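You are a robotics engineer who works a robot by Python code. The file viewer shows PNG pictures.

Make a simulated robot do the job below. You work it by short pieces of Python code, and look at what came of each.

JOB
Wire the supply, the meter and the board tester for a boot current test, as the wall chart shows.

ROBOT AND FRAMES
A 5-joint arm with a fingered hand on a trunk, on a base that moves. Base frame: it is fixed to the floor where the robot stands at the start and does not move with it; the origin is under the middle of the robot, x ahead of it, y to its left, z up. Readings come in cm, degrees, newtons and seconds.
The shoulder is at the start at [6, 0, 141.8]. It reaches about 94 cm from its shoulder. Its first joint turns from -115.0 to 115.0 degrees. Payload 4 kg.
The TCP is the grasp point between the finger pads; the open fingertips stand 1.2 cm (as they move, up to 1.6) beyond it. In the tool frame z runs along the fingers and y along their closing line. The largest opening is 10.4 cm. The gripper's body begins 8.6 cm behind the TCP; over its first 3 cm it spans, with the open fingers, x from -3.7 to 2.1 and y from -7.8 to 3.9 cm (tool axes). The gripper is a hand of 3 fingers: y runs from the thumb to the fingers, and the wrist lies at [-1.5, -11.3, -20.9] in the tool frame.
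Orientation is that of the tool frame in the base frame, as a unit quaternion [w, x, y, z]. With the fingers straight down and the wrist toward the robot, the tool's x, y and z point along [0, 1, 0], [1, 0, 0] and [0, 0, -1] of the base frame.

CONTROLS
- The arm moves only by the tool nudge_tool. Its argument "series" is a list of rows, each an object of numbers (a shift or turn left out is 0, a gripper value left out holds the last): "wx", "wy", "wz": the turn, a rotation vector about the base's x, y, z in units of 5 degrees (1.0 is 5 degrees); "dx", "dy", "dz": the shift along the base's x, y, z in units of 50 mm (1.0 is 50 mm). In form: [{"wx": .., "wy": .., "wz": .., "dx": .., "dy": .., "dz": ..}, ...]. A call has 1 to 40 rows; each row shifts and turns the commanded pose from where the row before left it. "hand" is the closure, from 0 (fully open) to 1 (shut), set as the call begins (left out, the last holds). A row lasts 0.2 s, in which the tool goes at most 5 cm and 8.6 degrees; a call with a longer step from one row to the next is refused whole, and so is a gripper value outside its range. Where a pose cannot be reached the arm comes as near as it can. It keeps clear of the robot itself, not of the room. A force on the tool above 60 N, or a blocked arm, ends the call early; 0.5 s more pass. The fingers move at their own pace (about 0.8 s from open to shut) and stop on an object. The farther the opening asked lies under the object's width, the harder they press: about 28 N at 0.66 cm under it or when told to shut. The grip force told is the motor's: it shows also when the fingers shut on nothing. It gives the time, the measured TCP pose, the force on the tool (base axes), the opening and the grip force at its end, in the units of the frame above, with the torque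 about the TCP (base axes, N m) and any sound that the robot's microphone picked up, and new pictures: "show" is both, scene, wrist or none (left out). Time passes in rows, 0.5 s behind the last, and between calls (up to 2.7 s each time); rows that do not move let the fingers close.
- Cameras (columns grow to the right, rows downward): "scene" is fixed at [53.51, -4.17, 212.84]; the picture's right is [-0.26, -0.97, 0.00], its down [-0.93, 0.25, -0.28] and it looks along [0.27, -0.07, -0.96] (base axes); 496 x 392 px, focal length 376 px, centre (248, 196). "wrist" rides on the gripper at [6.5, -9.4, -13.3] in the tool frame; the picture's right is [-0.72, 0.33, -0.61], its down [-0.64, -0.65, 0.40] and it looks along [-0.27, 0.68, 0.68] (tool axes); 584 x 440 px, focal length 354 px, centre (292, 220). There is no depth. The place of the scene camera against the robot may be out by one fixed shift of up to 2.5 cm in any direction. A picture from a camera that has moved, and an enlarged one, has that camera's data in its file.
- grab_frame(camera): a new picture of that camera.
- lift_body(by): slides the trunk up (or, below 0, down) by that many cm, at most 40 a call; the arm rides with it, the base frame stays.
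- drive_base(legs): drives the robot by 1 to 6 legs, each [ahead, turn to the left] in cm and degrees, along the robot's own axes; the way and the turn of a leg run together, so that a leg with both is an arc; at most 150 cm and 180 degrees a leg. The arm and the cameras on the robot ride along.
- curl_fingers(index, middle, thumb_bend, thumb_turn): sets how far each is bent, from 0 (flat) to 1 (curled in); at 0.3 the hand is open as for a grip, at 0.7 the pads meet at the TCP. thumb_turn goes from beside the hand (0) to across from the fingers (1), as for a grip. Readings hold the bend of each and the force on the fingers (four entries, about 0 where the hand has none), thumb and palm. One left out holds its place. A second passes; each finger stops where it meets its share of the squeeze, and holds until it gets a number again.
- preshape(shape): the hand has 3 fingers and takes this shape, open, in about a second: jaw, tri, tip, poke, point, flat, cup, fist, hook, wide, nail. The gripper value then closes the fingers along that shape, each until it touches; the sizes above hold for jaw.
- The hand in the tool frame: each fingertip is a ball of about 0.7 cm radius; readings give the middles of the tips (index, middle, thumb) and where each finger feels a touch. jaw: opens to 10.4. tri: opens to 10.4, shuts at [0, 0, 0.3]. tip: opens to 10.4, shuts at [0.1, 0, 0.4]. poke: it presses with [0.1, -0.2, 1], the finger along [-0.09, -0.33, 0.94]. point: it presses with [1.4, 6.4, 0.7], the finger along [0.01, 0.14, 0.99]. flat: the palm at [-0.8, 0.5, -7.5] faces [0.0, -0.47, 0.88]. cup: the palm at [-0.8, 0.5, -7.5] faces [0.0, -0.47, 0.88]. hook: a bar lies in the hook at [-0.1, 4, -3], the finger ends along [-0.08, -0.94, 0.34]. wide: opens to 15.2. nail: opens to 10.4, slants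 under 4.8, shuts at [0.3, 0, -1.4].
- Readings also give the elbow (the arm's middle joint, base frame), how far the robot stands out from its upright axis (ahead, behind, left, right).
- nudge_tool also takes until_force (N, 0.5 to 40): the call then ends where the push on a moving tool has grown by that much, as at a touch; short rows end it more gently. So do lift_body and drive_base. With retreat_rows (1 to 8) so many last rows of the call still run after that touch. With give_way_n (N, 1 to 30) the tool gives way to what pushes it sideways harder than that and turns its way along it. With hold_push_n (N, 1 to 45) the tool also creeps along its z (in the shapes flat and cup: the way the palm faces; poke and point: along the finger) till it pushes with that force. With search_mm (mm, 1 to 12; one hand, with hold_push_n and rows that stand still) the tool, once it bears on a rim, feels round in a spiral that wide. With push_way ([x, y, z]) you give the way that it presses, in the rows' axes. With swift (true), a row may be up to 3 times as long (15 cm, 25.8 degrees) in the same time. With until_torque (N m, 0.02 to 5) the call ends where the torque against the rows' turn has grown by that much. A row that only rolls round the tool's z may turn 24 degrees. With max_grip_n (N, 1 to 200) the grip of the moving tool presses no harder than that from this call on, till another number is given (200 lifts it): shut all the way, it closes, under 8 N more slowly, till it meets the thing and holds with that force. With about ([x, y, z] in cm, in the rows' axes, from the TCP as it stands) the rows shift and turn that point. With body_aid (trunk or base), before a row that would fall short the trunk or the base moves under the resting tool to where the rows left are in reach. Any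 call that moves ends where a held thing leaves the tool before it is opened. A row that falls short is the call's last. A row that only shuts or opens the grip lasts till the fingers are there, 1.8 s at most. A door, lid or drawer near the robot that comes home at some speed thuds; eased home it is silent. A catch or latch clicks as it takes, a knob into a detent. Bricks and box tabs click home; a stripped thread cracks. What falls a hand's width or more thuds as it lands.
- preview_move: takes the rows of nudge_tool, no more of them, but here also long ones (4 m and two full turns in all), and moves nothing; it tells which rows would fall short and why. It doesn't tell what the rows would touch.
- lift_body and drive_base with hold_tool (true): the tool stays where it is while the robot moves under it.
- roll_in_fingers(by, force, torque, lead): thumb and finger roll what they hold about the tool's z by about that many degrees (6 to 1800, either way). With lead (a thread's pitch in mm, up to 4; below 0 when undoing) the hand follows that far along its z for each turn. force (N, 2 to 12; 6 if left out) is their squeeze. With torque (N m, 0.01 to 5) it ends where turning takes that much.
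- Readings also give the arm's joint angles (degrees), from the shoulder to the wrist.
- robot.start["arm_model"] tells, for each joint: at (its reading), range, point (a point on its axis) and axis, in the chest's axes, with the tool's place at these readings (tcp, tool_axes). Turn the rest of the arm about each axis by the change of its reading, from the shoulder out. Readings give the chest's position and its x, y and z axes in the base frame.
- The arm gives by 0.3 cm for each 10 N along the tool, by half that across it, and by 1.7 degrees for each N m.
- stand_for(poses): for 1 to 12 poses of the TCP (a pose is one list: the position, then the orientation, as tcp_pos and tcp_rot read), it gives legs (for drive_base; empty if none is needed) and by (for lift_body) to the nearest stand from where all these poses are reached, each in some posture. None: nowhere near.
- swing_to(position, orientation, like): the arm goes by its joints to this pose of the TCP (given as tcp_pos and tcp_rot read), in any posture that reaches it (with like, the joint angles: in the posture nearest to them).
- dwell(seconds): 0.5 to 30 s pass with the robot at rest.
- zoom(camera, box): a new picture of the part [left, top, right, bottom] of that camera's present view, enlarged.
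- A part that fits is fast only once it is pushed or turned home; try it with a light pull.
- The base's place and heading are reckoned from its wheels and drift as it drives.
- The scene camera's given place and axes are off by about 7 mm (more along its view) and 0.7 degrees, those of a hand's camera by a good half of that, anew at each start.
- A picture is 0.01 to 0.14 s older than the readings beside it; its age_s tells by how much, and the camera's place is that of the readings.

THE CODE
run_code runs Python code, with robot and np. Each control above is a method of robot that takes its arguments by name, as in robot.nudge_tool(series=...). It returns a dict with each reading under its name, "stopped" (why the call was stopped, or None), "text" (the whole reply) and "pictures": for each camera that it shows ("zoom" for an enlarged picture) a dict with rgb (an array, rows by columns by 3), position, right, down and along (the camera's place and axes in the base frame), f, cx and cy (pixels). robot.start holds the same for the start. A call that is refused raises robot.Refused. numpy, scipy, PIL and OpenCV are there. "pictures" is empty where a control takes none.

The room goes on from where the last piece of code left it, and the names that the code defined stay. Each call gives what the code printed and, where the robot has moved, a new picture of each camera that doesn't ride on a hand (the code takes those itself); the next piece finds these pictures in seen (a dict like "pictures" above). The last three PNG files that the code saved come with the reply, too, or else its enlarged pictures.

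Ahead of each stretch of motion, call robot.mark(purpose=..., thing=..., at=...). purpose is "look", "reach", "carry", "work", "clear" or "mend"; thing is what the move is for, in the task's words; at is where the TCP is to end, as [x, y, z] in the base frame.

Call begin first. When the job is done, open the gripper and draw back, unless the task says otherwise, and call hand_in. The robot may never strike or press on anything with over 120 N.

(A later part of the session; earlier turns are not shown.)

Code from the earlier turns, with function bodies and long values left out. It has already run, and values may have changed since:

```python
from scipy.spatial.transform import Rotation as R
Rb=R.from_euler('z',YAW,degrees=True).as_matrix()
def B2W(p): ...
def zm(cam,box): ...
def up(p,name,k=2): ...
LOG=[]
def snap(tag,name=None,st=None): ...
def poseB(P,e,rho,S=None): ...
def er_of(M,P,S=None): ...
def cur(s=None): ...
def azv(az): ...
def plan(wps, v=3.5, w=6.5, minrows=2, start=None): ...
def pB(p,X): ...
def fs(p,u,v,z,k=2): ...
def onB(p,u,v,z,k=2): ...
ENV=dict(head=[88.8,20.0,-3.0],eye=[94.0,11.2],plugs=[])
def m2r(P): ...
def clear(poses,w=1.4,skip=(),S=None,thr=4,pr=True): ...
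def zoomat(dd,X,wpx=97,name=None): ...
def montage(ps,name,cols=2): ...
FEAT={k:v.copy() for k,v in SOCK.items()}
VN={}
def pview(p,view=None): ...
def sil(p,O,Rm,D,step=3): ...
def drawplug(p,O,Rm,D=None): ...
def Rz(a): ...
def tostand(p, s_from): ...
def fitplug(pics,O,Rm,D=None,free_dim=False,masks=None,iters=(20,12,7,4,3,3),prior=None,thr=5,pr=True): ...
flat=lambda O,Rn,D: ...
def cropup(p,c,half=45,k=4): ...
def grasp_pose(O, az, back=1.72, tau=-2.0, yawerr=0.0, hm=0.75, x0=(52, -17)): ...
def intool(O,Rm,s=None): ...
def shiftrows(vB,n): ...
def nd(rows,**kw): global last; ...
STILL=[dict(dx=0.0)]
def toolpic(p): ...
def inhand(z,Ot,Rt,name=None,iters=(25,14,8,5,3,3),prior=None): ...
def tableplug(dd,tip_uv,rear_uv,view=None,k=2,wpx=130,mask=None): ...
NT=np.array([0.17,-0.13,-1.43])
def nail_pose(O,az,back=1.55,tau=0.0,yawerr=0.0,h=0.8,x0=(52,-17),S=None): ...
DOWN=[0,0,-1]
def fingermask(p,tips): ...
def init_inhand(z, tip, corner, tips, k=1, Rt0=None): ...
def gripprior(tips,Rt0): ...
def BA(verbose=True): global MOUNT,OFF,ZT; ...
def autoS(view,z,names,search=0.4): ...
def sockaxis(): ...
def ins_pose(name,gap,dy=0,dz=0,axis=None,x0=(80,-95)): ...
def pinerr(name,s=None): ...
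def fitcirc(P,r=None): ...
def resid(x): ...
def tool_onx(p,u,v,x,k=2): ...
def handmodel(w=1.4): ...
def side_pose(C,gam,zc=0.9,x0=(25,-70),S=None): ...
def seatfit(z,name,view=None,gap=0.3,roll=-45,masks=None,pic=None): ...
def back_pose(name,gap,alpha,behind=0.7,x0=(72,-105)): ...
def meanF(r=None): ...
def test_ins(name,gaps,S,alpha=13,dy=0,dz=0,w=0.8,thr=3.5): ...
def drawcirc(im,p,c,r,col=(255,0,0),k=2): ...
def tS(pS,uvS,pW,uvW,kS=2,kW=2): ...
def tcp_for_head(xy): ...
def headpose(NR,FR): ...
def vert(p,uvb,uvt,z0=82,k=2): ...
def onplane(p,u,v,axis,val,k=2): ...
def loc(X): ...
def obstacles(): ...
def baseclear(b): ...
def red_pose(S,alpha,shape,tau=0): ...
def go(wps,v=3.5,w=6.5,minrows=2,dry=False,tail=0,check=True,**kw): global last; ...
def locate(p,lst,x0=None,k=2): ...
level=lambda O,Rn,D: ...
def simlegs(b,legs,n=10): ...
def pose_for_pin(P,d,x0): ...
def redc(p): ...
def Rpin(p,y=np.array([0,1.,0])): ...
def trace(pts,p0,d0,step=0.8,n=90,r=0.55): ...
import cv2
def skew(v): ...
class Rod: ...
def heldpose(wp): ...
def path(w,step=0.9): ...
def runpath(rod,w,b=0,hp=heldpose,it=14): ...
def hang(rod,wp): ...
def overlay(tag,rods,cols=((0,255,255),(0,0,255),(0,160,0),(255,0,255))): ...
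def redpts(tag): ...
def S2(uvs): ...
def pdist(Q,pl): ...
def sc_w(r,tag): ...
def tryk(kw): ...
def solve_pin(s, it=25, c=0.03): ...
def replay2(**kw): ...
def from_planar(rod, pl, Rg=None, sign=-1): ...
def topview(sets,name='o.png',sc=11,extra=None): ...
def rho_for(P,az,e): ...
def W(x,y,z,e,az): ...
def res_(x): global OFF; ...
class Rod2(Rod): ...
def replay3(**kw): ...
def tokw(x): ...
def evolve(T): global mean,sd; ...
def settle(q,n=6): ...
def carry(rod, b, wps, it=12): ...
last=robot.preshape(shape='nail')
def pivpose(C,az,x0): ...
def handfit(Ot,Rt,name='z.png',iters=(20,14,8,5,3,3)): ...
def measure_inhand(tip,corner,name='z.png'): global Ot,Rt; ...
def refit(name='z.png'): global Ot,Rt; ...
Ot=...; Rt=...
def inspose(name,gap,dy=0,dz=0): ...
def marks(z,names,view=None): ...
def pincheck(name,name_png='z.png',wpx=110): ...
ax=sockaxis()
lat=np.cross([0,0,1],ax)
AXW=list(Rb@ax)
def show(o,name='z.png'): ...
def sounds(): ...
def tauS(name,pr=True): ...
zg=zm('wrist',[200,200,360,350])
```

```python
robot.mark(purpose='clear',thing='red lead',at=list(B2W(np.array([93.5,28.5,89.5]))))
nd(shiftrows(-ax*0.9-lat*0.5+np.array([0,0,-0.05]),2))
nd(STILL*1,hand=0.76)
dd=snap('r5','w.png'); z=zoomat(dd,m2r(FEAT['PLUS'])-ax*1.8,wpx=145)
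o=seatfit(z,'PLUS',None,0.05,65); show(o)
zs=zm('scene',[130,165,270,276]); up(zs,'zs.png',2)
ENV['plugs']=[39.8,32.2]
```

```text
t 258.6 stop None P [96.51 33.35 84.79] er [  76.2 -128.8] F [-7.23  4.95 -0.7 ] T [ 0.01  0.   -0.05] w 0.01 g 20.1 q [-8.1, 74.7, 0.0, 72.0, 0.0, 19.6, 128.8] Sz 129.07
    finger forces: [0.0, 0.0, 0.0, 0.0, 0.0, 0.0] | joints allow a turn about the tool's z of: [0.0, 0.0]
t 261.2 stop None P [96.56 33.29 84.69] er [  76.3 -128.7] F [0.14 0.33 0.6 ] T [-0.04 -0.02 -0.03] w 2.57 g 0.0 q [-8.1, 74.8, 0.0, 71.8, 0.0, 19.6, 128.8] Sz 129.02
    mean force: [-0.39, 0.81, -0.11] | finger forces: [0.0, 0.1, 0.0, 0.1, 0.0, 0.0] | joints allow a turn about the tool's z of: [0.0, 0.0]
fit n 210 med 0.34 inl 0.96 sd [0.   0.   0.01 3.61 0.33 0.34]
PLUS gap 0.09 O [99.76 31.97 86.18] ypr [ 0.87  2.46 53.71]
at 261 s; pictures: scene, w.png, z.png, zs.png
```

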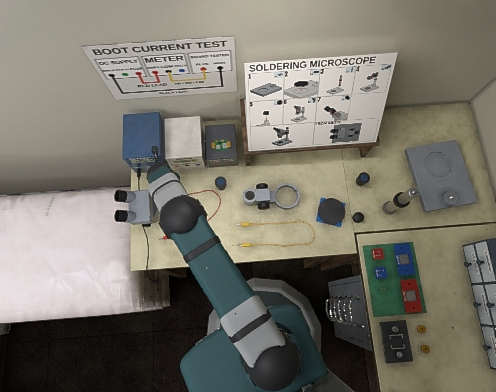

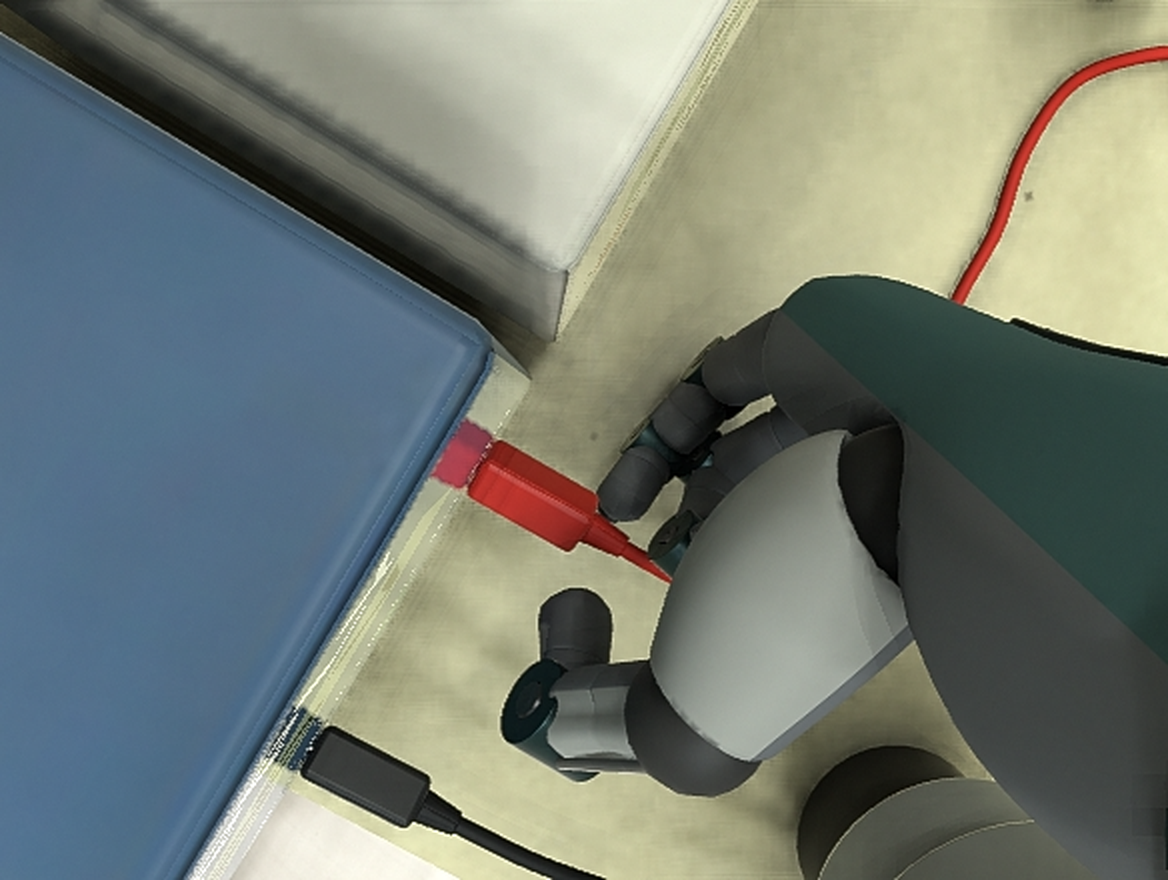

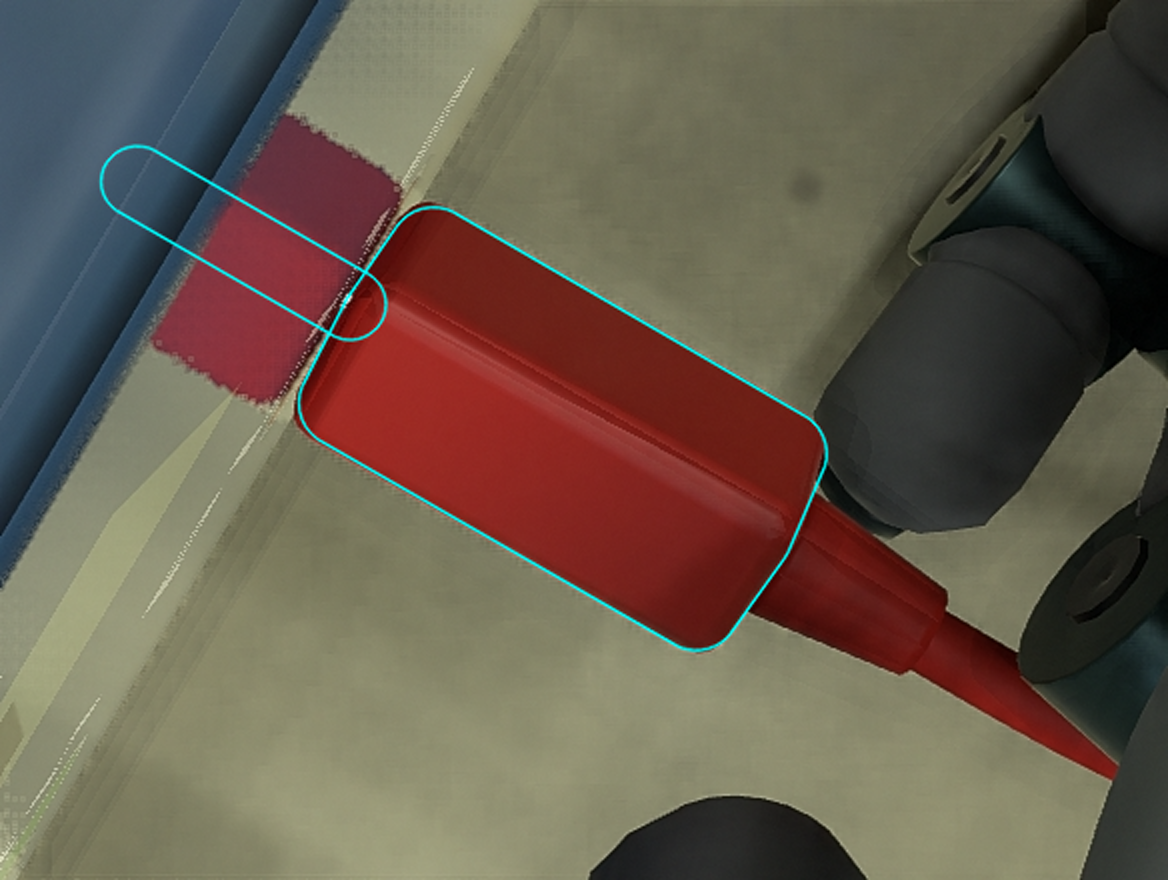

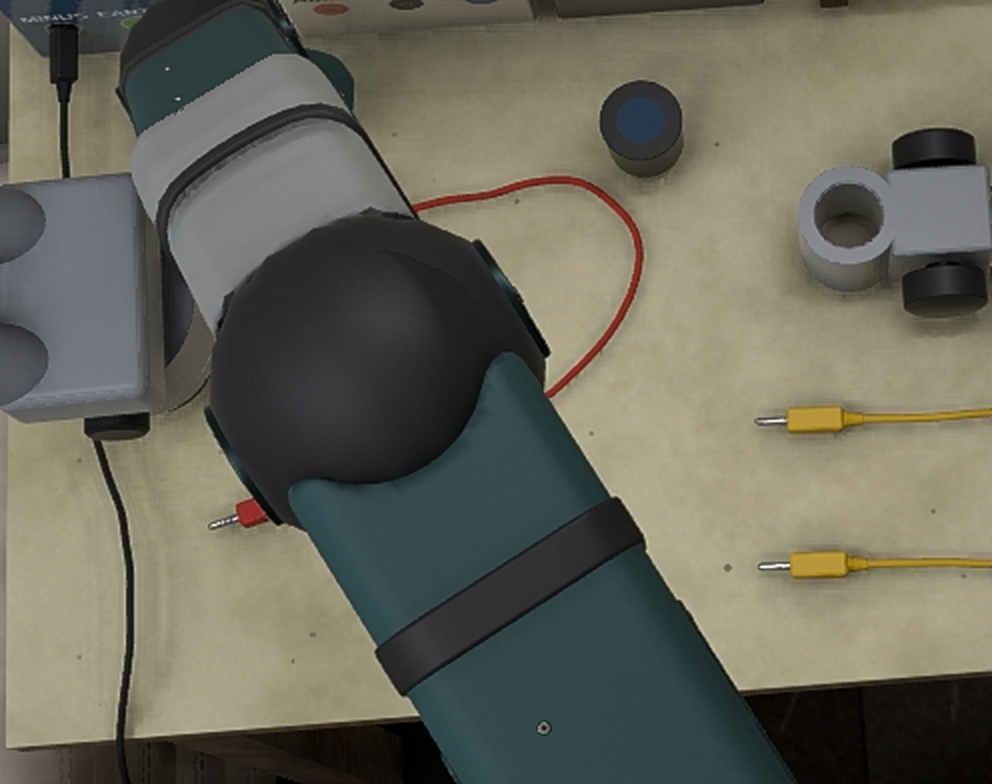

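```python
A=m2r(fs(zs,209,525,82.65)); B=m2r(fs(zs,262,511,82.65)); azF=np.degrees(np.arctan2(*(A-B)[[1,0]])); OF=A-azv(azF)*1.58; print(A,azF)
Pg,er,Mg=nail_pose(OF,azF,back=2.0)
P,M=cur(); e0,r0=er_of(M,P)
wp=[(*(P-M[:,2]*3.0-ax*0.3),e0,r0+2),(89,25,91.5,72,-105),(80,25.5,90,56,-55),(*(Pg+[0,0,3.5]),*er)]
clear(plan(wp,v=2.4,w=7)[0],w=2.4); clear([(Pg,Mg)],w=2.4)
robot.mark(purpose='reach',thing='red lead',at=list(B2W(Pg)))
go(wp,v=2.4,w=7,hand=0.78,tail=1)
dd=snap('r6','w.png')
```

```text
[74.8  33.16 82.65] 100.95307501362015
grasp [75.54 30.02 81.46] er [ 48.1  -32.87] alpha 21.3
clear {'table': (2.0, 'index', 0), 'supply': (2.8, 'thumb', 0), 'meter': (2.9, 'index', 0), 'head': (1.9, 'index', 20), 'plug32.2': (-0.0, 'index', 0), 'knob': (3.2, 'index', 20), 'lowcyl': (2.5, 'index', 20)} n 21
clear {'table': (0.1, 'thumb', 0), 'head': (2.4, 'index', 0), 'foot': (3.3, 'index', 0), 'knob': (3.9, 'index', 0), 'lowcyl': (2.4, 'index', 0)} n 1
t 265.8 stop None P [75.62 29.7  85.03] er [ 48.2 -32.5] F [ 0.02 -0.1  -0.3 ] T [ 0.01 -0.01 -0.01] w 2.22 g 0.0 q [-15.3, 65.5, 0.0, 121.3, 0.0, -48.6, 32.6] Sz 129.02
   err [ 0.08 -0.32  0.07] [-0.23 -0.09 -0.11]
    finger forces: [0.0, 0.0, 0.1, 0.0, 0.0, 0.0] | joints allow a turn about the tool's z of: [0.0, 0.0]
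at 266 s; pictures: scene, w.png
```

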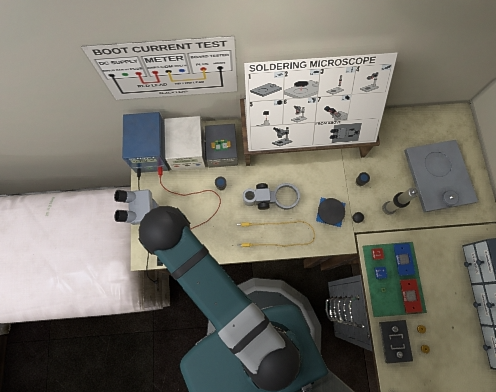

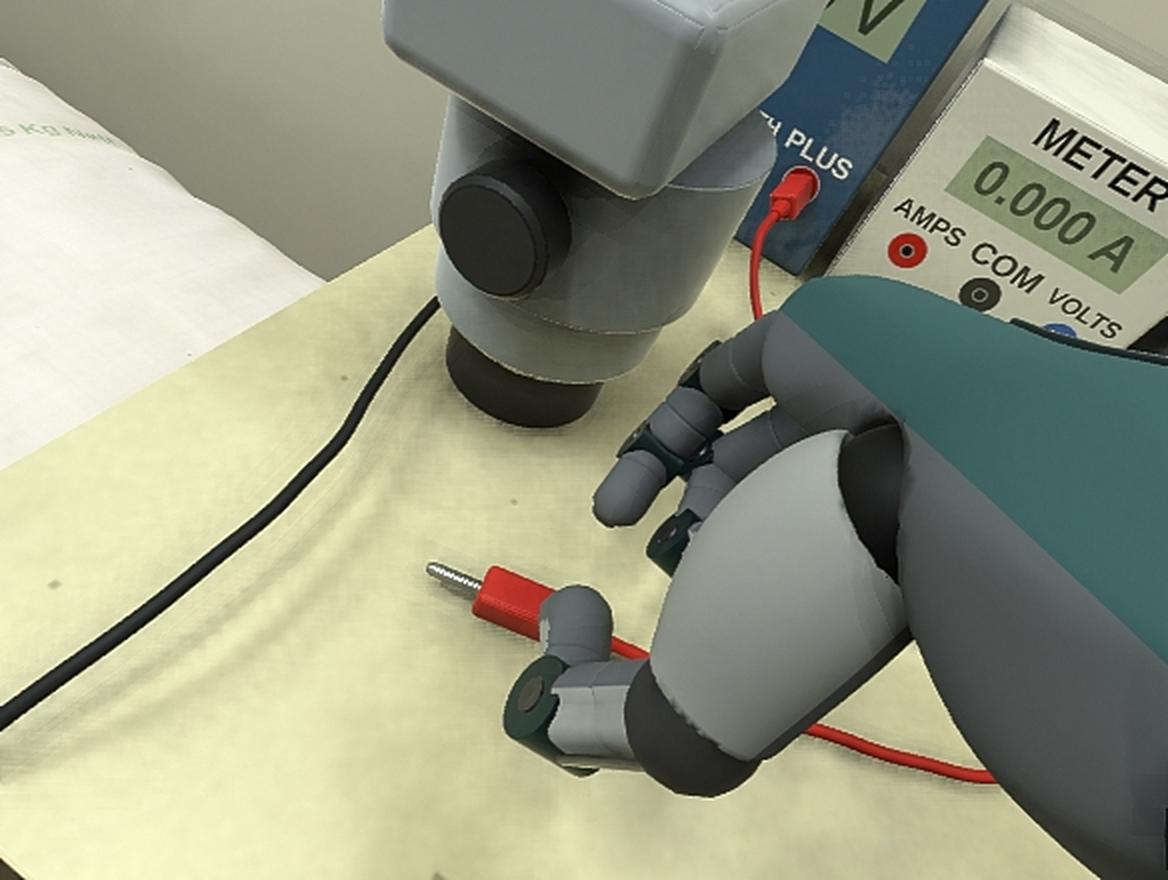

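```python
def plugfit(dd,tip,rear,name='z.png',wpx=130):
    pw=pview(dd['pic']); A=onB(pw,*tip,82.6); B=onB(pw,*rear,82.6); az=np.degrees(np.arctan2(*(A-B)[[1,0]])); O=A-azv(az)*1.58
    z=zoomat(dd,O-azv(az)*0.8,wpx=wpx); pz=pview(z)
    try: mk=[fingermask(pz,None)]
    except Exception: mk=None
    O1,R1=fitplug([pz],O,Rz(az),iters=(16,10,6,4,3),prior=flat)[:2]
    O2,R2=fitplug([pz],O1,R1,iters=(6,4,3,3))[:2]
    print('flat',np.round(O1,2),np.round(R.from_matrix(R1).as_euler('ZYX',degrees=True),1),'free',np.round(O2,2),np.round(R.from_matrix(R2).as_euler('ZYX',degrees=True),1))
    montage([drawplug(pz,O1,R1),drawplug(pz,O2,R2)],name); return O1,R1,O2,R2
fo=plugfit(dd,(428,567),(640,657))
```

```text
fit n 213 med 0.37 inl 0.98 sd [0.   0.   0.   0.03 0.03 0.07]
fit n 212 med 0.12 inl 0.99 sd [0.03 0.01 0.05 1.95 1.06 0.74]
flat [75.03 31.8  82.58] [105.5   0.    0. ] free [75.1  31.82 82.45] [105.7  -0.1   6.2]
at 266 s; pictures: z.png
```

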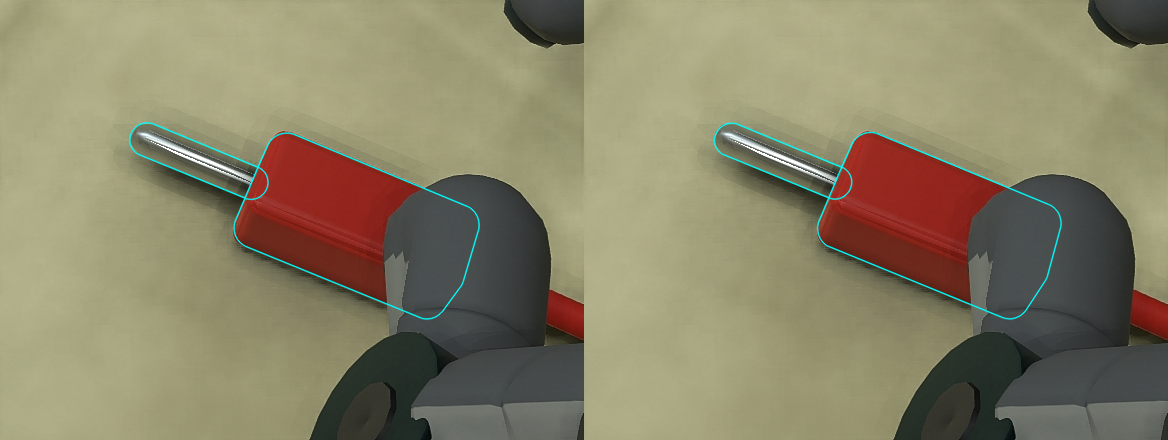

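```python
def descend(O,az,back=2.1,yawerr=0,x0=(50,-25)):
    Pg,er,Mg=nail_pose(O,az,back=back,yawerr=yawerr,x0=x0)
    go([(*(Pg+[0,0,0.55]),*er)],v=1.0,w=4,tail=1)
    P,M=cur(); zg=zm('wrist',[215,215,360,350]); pz=pview(zg)
    O1,R1=fitplug([pz],O,Rz(az),iters=(14,8,5,3,3),prior=flat)[:2]; show(drawplug(pz,O1,R1),'z0.png')
    az1=np.degrees(np.arctan2(R1[1,0],R1[0,0])); dv=(O1-azv(az1)*back)-(P+M@NT); dv[2]=-0.2
    print('plug now',np.round(O1,2),round(az1,1),'correction',np.round(dv,2)); return dv
def pinch(dv):
    nd(shiftrows(dv,2)+STILL*4,hold_push_n=3,push_way=DOWN)
    nd(STILL*6,hand=1,max_grip_n=5,hold_push_n=3,push_way=DOWN)
dv=descend(fo[0],105.5)
assert np.linalg.norm(dv[:2])<0.6
pinch(dv)
robot.mark(purpose='carry',thing='red lead',at=list(B2W(np.array(inspose('AMPS',0.4)[:3]))))
nd(shiftrows(np.array([0,-0.3,3.2]),4),hand=1,max_grip_n=12)
zg=zm('wrist',[215,215,360,350]); up(zg,'z.png',2)
```

```text
grasp [75.65 30.06 81.43] er [ 49.74 -27.16] alpha 17.2
t 267.5 stop None P [75.58 30.12 81.97] er [ 50.  -27.1] F [-0.15  0.28 -0.6 ] T [-0.    0.02  0.01] w 2.22 g 0.1 q [-16.0, 69.6, 0.0, 116.5, 0.0, -46.1, 27.2] Sz 129.02
   err [-0.07  0.06 -0.01] [-0.11  0.2   0.13]
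    finger forces: [0.0, 0.0, 0.0, 0.0, 0.0, 0.0] | joints allow a turn about the tool's z of: [0.0, 0.0]
fit n 194 med 0.23 inl 1.0 sd [0.   0.   0.   0.03 0.03 0.08]
plug now [75.   31.73 82.58] 105.6 correction [ 0.03 -0.13 -0.2 ]
t 269.1 stop None P [75.5  30.27 81.4 ] er [ 50.  -27.4] F [-0.43  0.12  0.3 ] T [-0.03  0.01 -0.01] w 2.22 g 0.0 q [-16.0, 70.9, 0.0, 115.5, 0.0, -46.4, 27.2] Sz 129.02
    mean force: [-0.2, 0.27, -0.16] | finger forces: [0.2, 0.2, 0.0, 0.0, 0.0, 0.0] | joints allow a turn about the tool's z of: [0.0, 0.0]
t 271.9 stop None P [75.55 30.24 81.38] er [ 50.  -27.3] F [-0.14 -0.33  3.7 ] T [-0.02 -0.01  0.  ] w 0.64 g 4.7 q [-16.1, 71.0, 0.0, 115.5, 0.0, -46.6, 27.2] Sz 129.02
    mean force: [-0.57, 1.1, 3.16] | finger forces: [8.5, 0.0, 0.0, 0.0, 7.0, 0.0] | touch: [[0.1, 0.66, -0.95], -, [0.2, -0.86, -1.31]] | joints allow a turn about the tool's z of: [0.0, 0.0]
t 273.1 stop None P [75.54 29.79 84.37] er [ 49.9 -27. ] F [ 0.45 -0.22 -0.4 ] T [ 0.03 -0.   -0.02] w 0.45 g 12.3 q [-15.8, 65.6, 0.0, 119.7, 0.0, -45.4, 27.0] Sz 129.02
    finger forces: [11.1, 0.0, 0.0, 0.0, 11.2, 0.0] | touch: [[0.09, 0.41, -0.95], -, [0.1, -0.79, -1.08]] | joints allow a turn about the tool's z of: [0.0, 0.0]
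at 273 s; pictures: scene, z0.png, z.png
```

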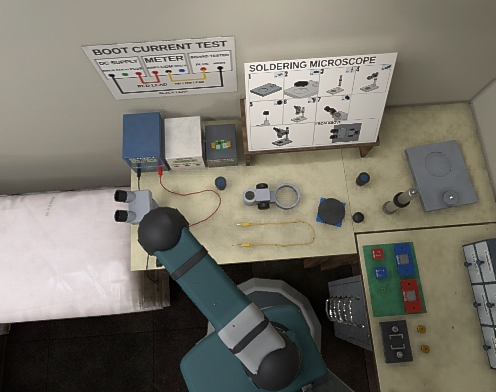

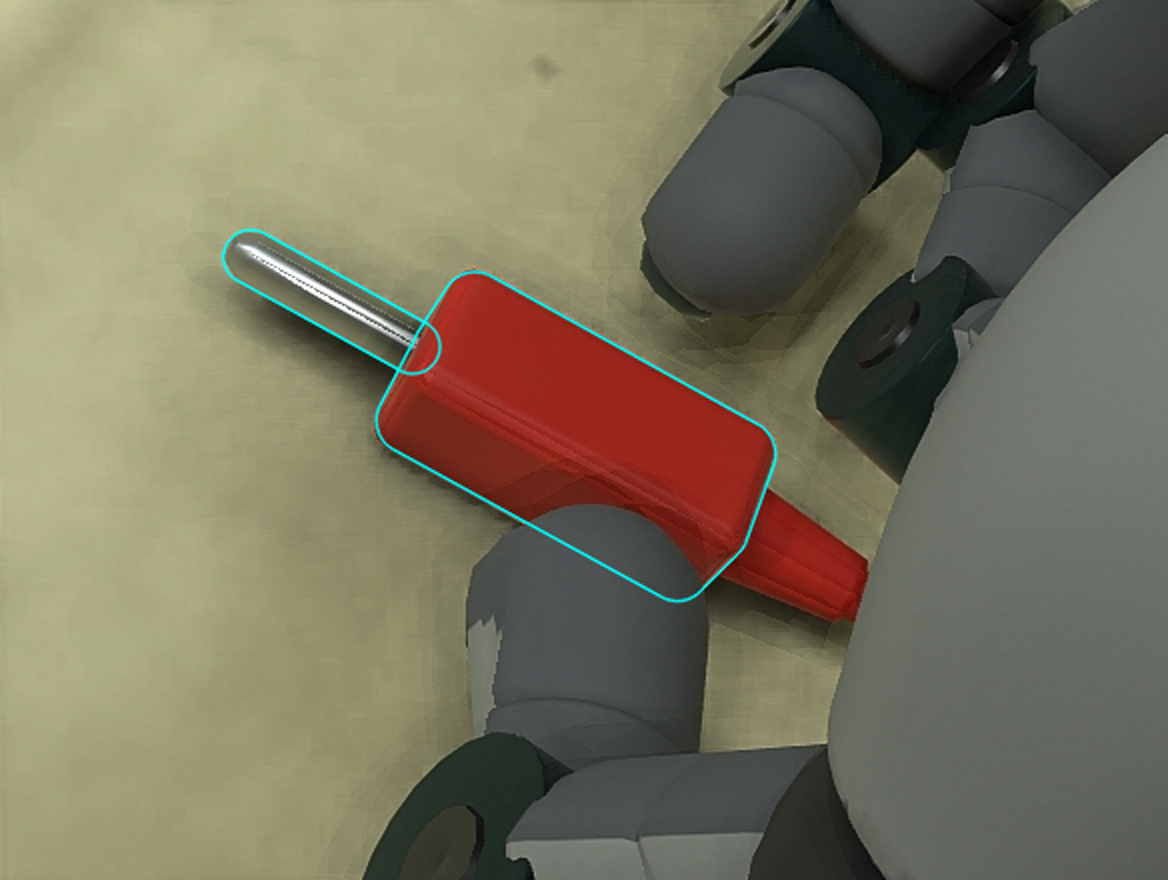

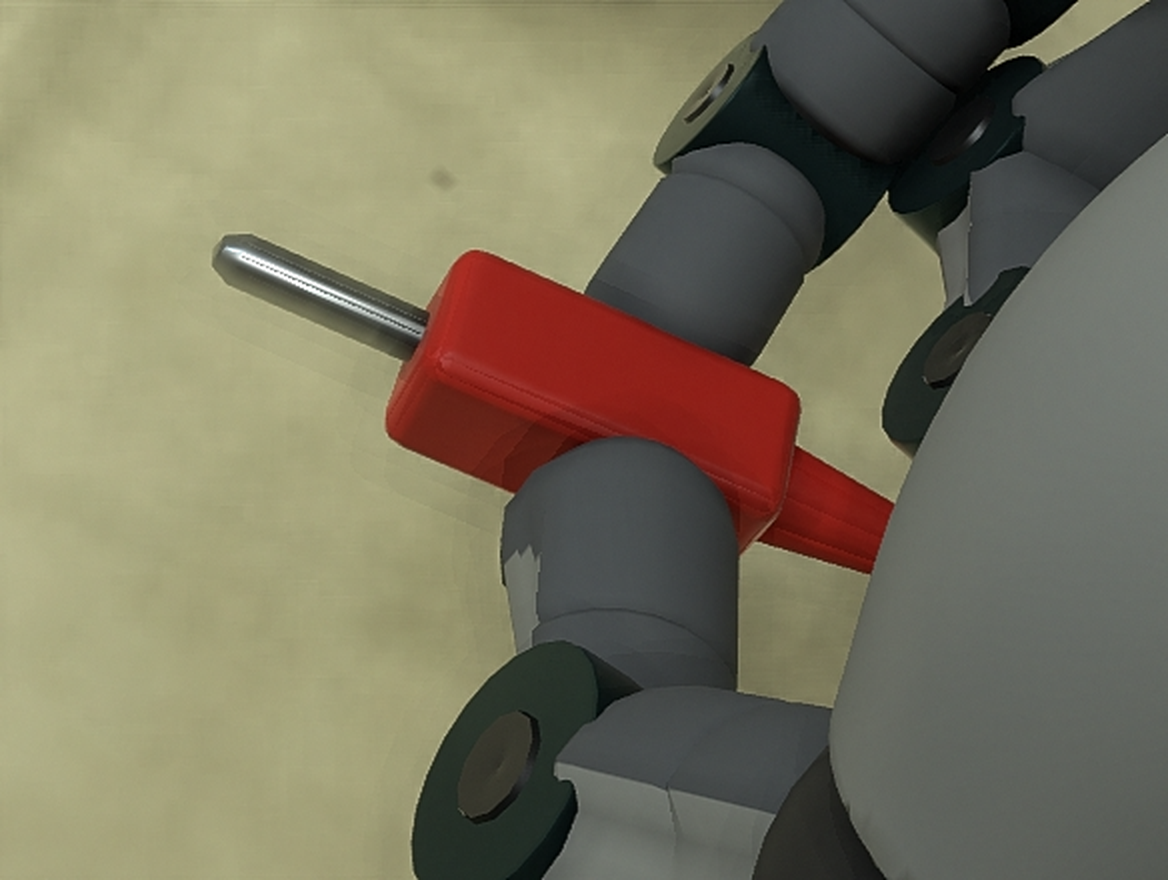

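```python
measure_inhand((110,126),(221,182))
ws=inspose('AMPS',3.6,dy=-0.3,dz=0.8)
wp=[(78,25.5,88.5,58,-52),(85,24.5,90.5,72,-98),ws]; print(np.round(ws,1))
clear(plan(wp,v=2.2,w=6.5)[0],w=1.0)
for g in (0.6,-1.58,-2.2):
    w_=inspose('AMPS',g); Pq=np.array(w_[:3]); print(g,np.round(w_,1),end=' '); clear([(Pq,poseB(Pq,*w_[3:]))],w=1.0,thr=3)
```

```text
fit n 186 med 0.28 inl 0.99 sd [0.01 0.01 0.02 1.83 0.66 0.76]
in hand O [ 1.97 -0.4  -0.53] axis [ 0.92 -0.04  0.4 ] alpha 23.3 yaw -2.3 roll 13.7 tip [ 3.42 -0.46  0.09]
tips in plug [-1.75  1.13 -0.22] [-2.   -0.98  0.1 ]
[  93.1   26.5   85.9   71.2 -132.6]
clear {'table': (2.5, 'index', 20), 'head': (2.0, 'index', 0), 'knob': (3.4, 'index', 0), 'lowcyl': (2.7, 'index', 0)} n 21
0.6 [  96.1   26.8   85.    71.3 -131.6] clear {'table': (1.7, 'index', 0)} n 1
-1.58 [  98.2   26.8   85.    71.5 -130.7] clear {'table': (1.7, 'index', 0), 'supply': (2.1, 'thumb', 0), 'meter': (1.1, 'thumb', 0)} n 1
-2.2 [  98.9   26.8   85.    71.5 -130.4] clear {'table': (1.7, 'index', 0), 'supply': (1.7, 'thumb', 0), 'meter': (0.5, 'thumb', 0)} n 1
at 273 s; pictures: z.png
```

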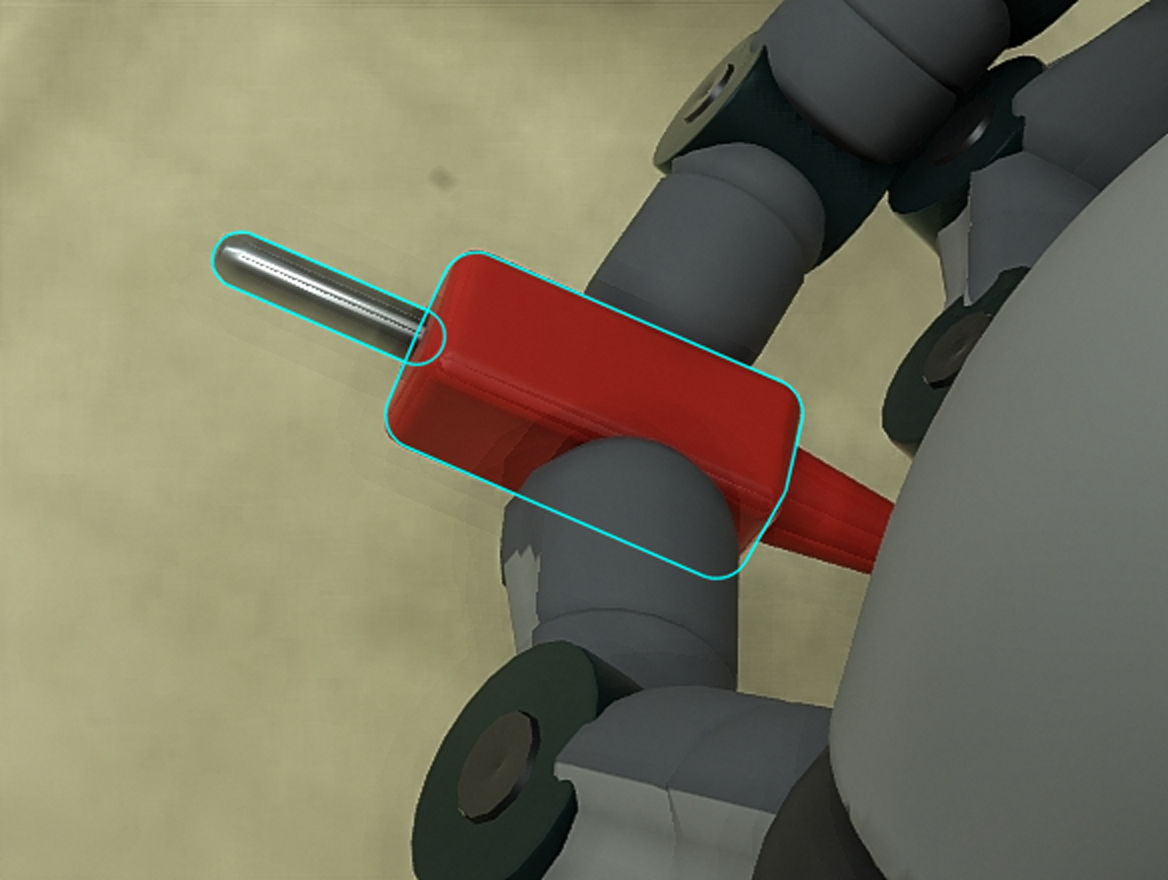

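```python
go(wp,v=2.2,w=6.5,hand=1,max_grip_n=28,tail=2)
dd=snap('r7','w.png'); refit()
za=zoomat(dd,m2r((FEAT['AMPS']+FEAT['COM'])/2),wpx=170)
autoS('r7',za,['AMPS','COM']); BA(verbose=False); pinerr('AMPS')
show(marks(za,['AMPS','COM'],'r7'),'z0.png')
```

```text
t 277.8 stop None P [92.94 26.56 85.86] er [  70.8 -132.7] F [-0.17  0.37  0.7 ] T [ 0.    0.   -0.04] w 0.41 g 28.0 q [-4.3, 66.6, 0.0, 93.9, 0.0, 0.3, 132.6] Sz 129.02
   err [-0.12  0.1   0.01] [ 0.12 -0.34  0.08]
    mean force: [0.32, 0.47, -0.09] | finger forces: [24.7, 0.0, 0.1, 0.0, 24.6, 0.0] | touch: [[-0.05, 0.43, -0.77], -, [-0.01, -0.81, -0.89]] | joints allow a turn about the tool's z of: [0.0, 0.0]
fit n 188 med 0.27 inl 1.0 sd [0.01 0.02 0.02 1.69 0.72 0.8 ]
in hand O [ 2.   -0.42 -0.57] axis [ 0.94 -0.06  0.35] alpha 20.5 yaw -3.5 roll 13.9 tip [ 3.47 -0.51 -0.02]
tips in plug [-1.79  1.11 -0.24] [-1.99 -1.01  0.04]
r7 AMPS [256.37 357.76] 354 [0.09 0.28]
r7 COM [355.07 110.4 ] 455 [0.15 0.26]
pin: depth -3.75 lat -0.32 up 0.94 | axis lat -1.3 up 3.1
at 278 s; pictures: scene, w.png, z.png, z0.png
```

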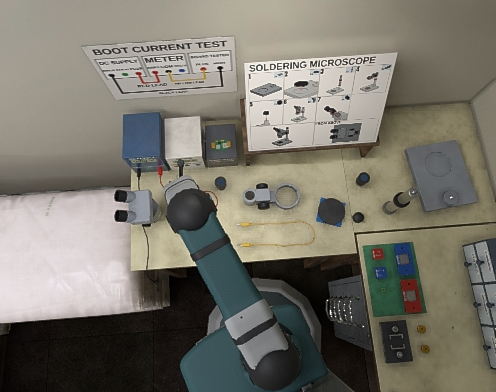

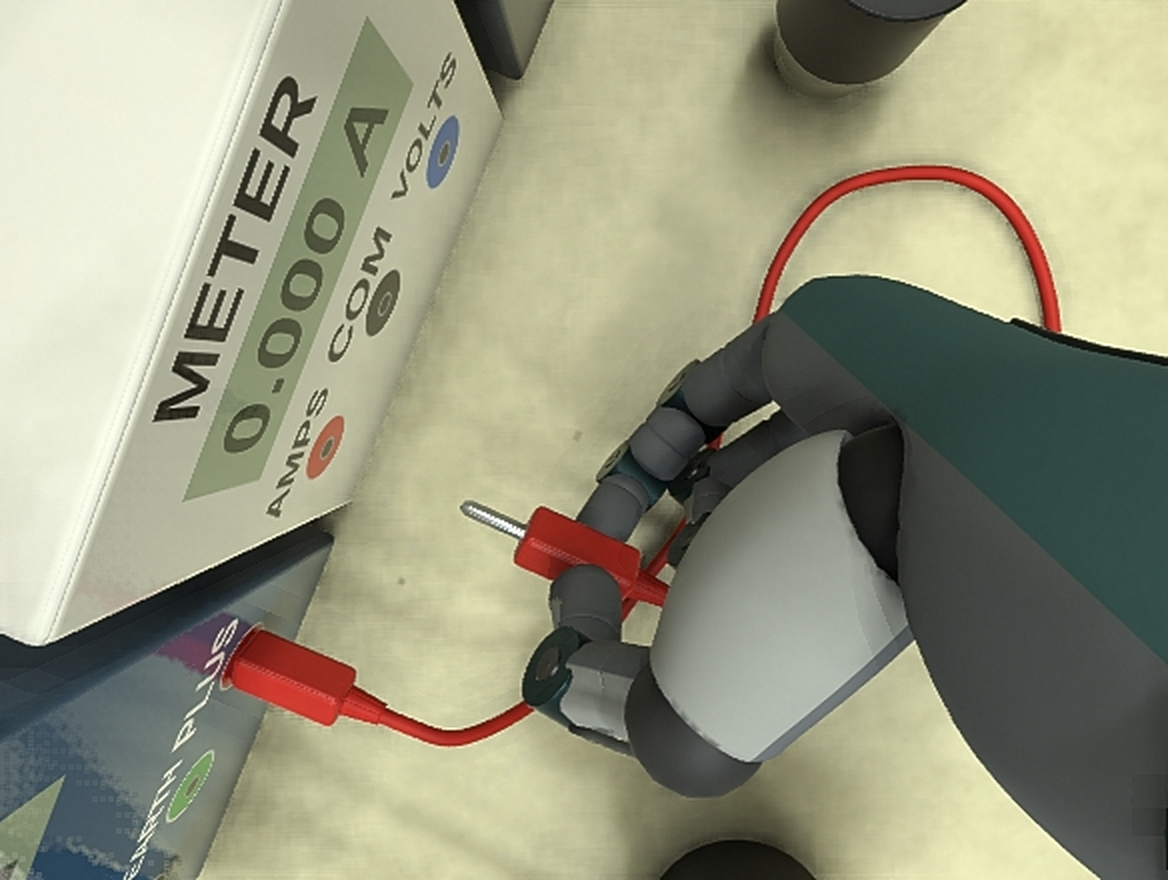

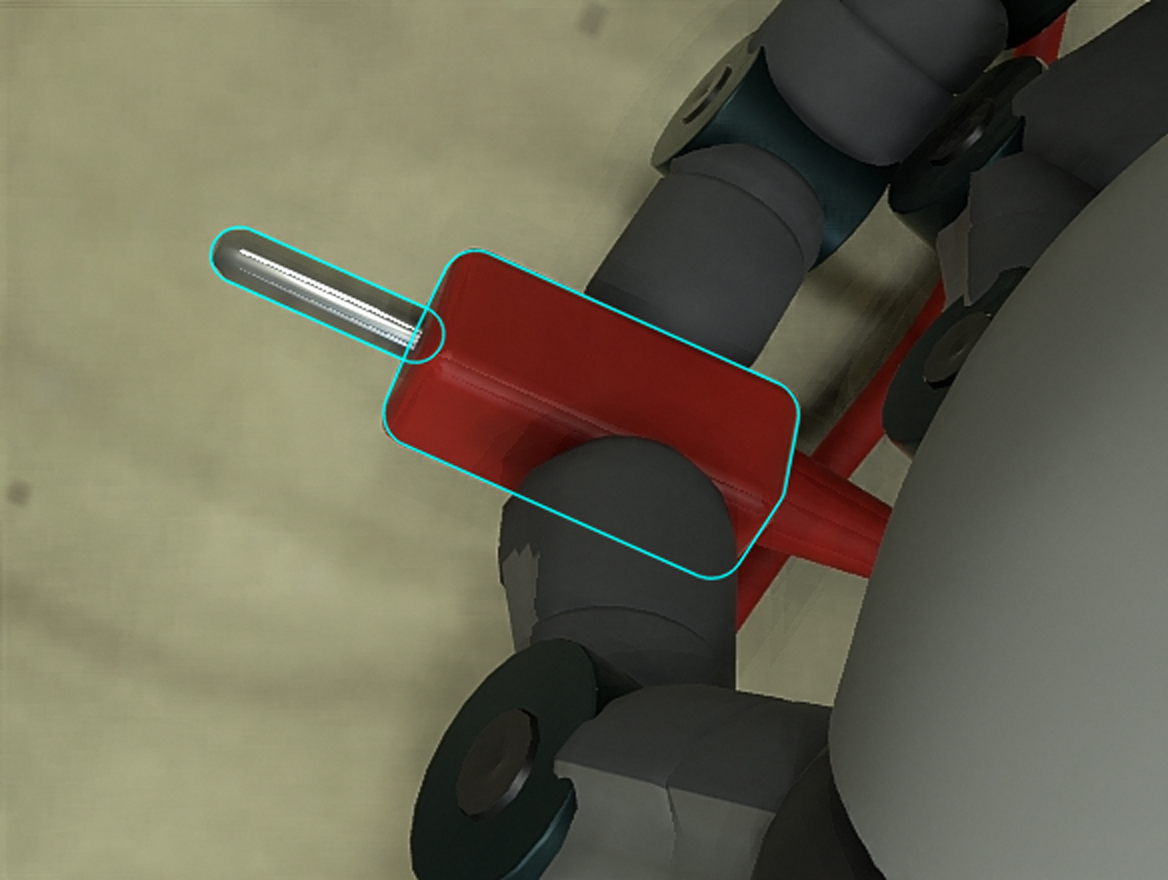

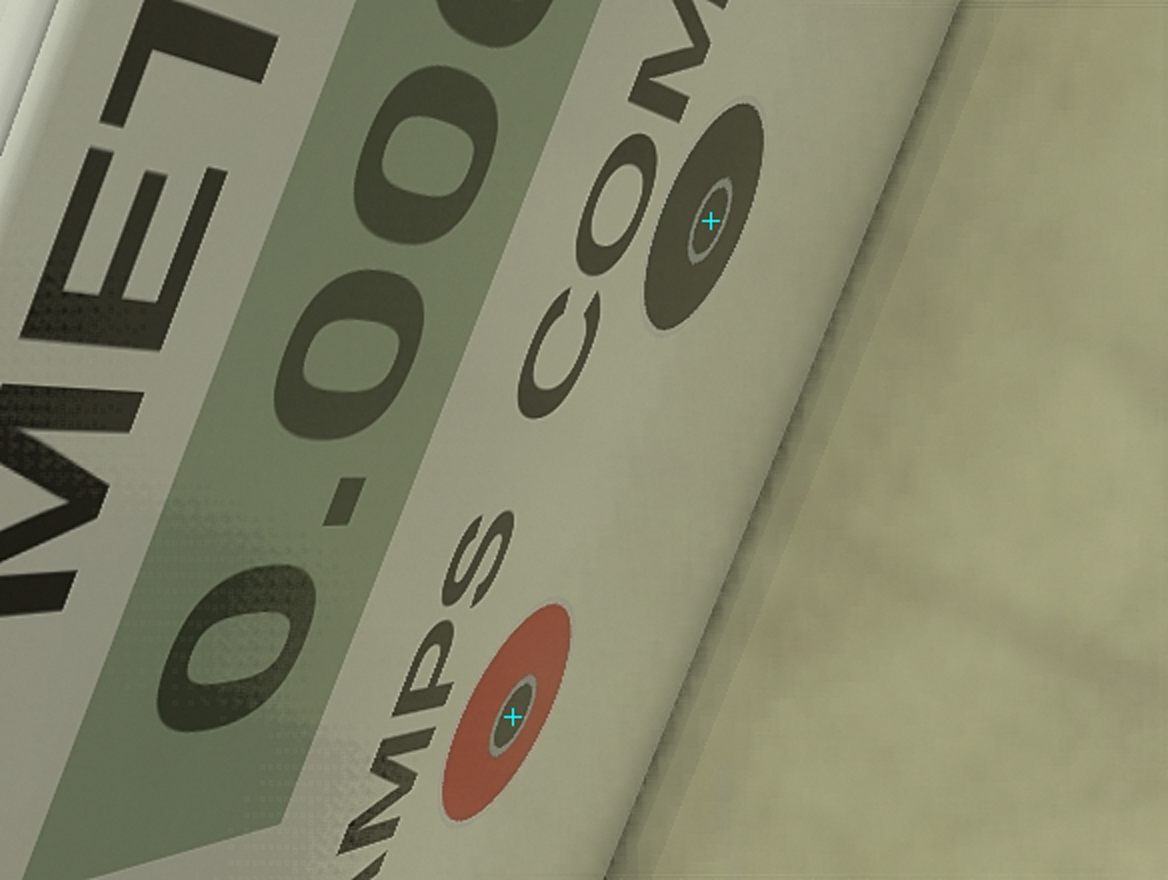

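```python
go([inspose('AMPS',1.6,dz=0.15),inspose('AMPS',0.5)],v=1.0,w=4,tail=2)
refit('z0.png'); pinerr('AMPS')
def pincheck2(name,view,name_png='z.png',wpx=110):
    # lateral miss seen in the picture itself: socket found in this view, pin from the in-hand fit
    P,M=cur(); tip=P+M@(Ot+1.58*Rt[:,0]); S=m2r(FEAT[name]); dd=snap(view)
    z=zoomat(dd,(tip+S)/2,wpx=wpx); pz=pview(z); im=np.ascontiguousarray(z['rgb']).copy()
    for q in (S+lat*0.9,S-lat*0.9,S):
        u,v=pB(pz,q); cv2.circle(im,(int(round(u)),int(round(v))),1,(0,255,255),-1)
    for d in np.arange(-1.2,0.9,0.2):
        u,v=pB(pz,tip+ax*d); cv2.circle(im,(int(round(u)),int(round(v))),1,(255,0,255),-1)
    show(im,name_png); return z
zc=pincheck2('AMPS','r8')
```

```text
t 279.5 stop None P [96.31 26.77 85.13] er [  74.4 -130. ] F [-0.28 -0.66 -0.3 ] T [ 0.01  0.01 -0.03] w 0.37 g 28.2 q [-3.0, 70.4, 0.0, 83.2, 0.0, 10.8, 130.0] Sz 129.02
   err [ 0.2  -0.    0.06] [ 0.07 -0.21  0.06]
    mean force: [0.04, -0.15, -0.04] | finger forces: [26.2, 0.0, 0.1, 0.0, 25.9, 0.0] | touch: [[0.11, 0.32, -0.83], -, [0.07, -0.96, -0.87]] | joints allow a turn about the tool's z of: [0.0, 0.0]
fit n 112 med 0.65 inl 0.83 sd [0.01 0.02 0.03 1.85 0.77 0.87]
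in hand O [ 2.06 -0.28 -0.55] axis [0.94 0.02 0.34] alpha 19.8 yaw 1.0 roll 11.6 tip [ 3.54 -0.25 -0.01]
tips in plug [-1.75  1.08 -0.26] [-1.88 -1.11  0.06]
pin: depth -0.25 lat -0.20 up -0.11 | axis lat -3.5 up -2.5
at 280 s; pictures: scene, z0.png, z.png
```

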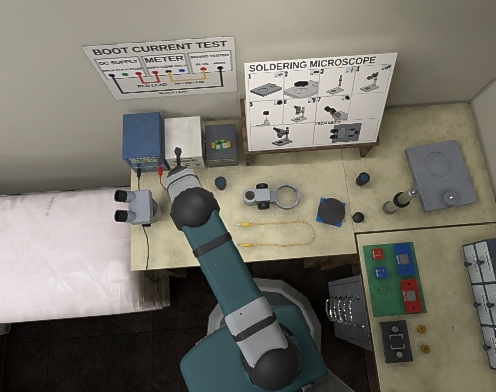

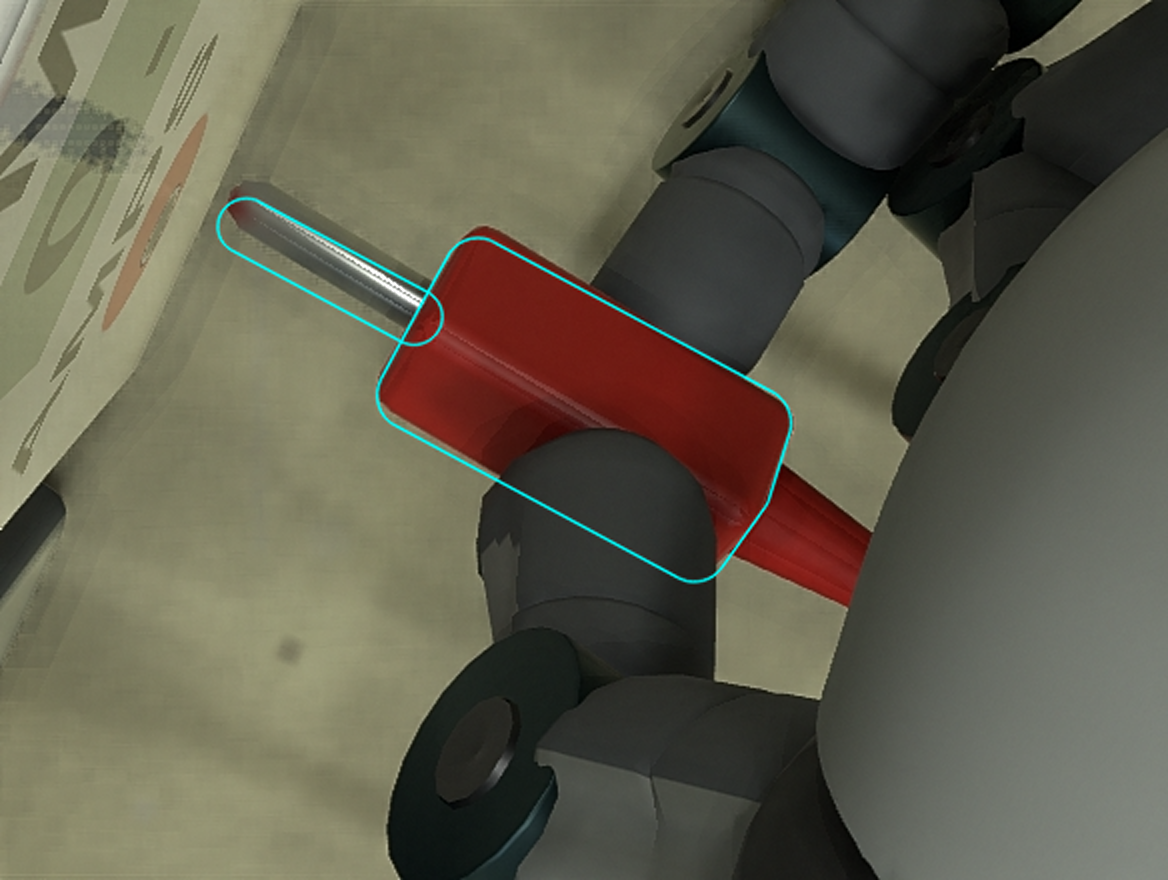

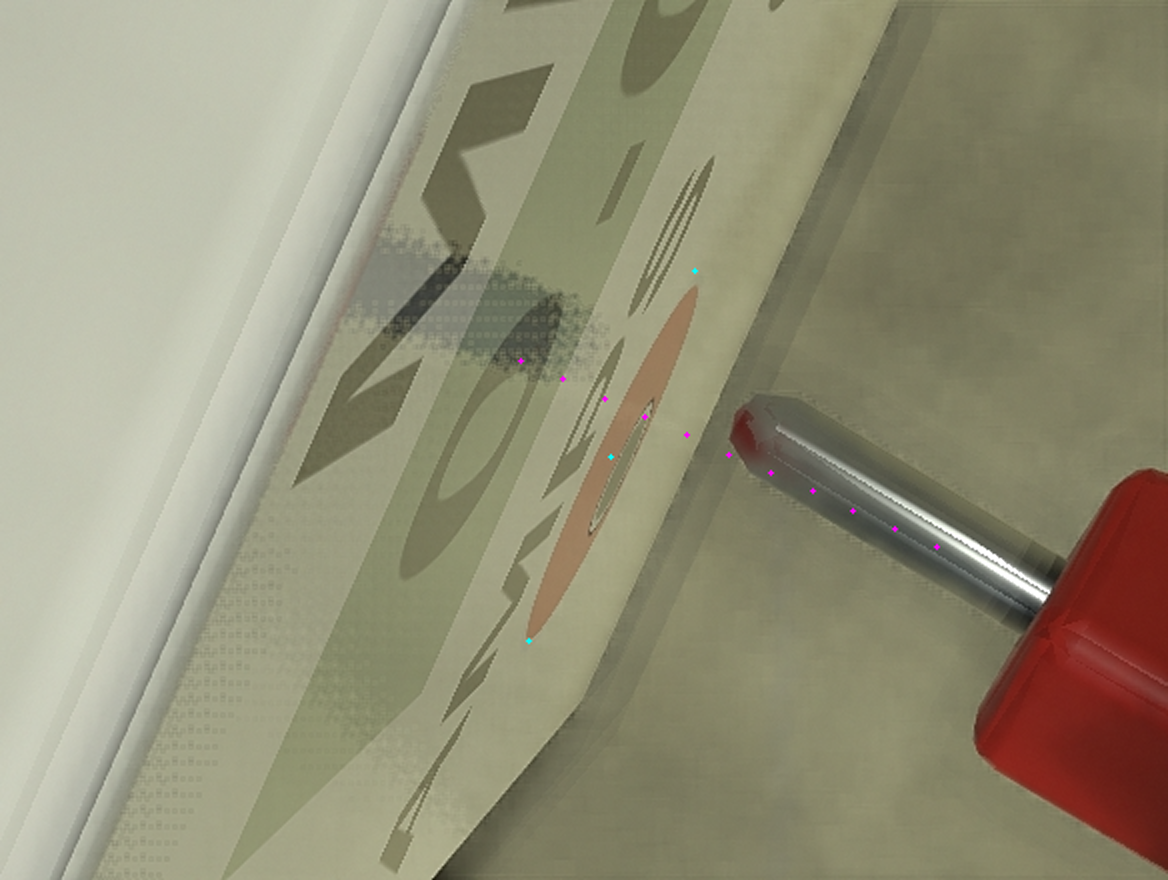

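```python
measure_inhand((116,99),(224,165),'z0.png'); pinerr('AMPS')
za=zoomat(LOG[-1],m2r((FEAT['AMPS']+FEAT['COM'])/2),wpx=170)
autoS('r8',za,['AMPS','COM']); BA(verbose=False); print(VN['r8'])
zc=pincheck2('AMPS','r8b'); pinerr('AMPS')
```

```text
fit n 191 med 0.33 inl 0.99 sd [0.01 0.01 0.02 1.74 0.73 0.73]
in hand O [ 2.08 -0.21 -0.6 ] axis [0.95 0.06 0.32] alpha 18.5 yaw 3.4 roll 7.6 tip [ 3.58 -0.12 -0.1 ]
tips in plug [-1.71  1.1  -0.17] [-1.93 -1.1   0.01]
pin: depth -0.26 lat -0.36 up -0.14 | axis lat -6.1 up -3.3
r8 AMPS [253.58 354.29] 75 [ 0.07 -0.26]
r8 COM [368.28  99.46] 118 [ 0.03 -0.24]
[ 0.   -0.02  0.04 -0.01 -0.01 -0.01]
pin: depth -0.26 lat -0.37 up -0.14 | axis lat -6.1 up -3.3
at 280 s; pictures: z0.png, z.png
```

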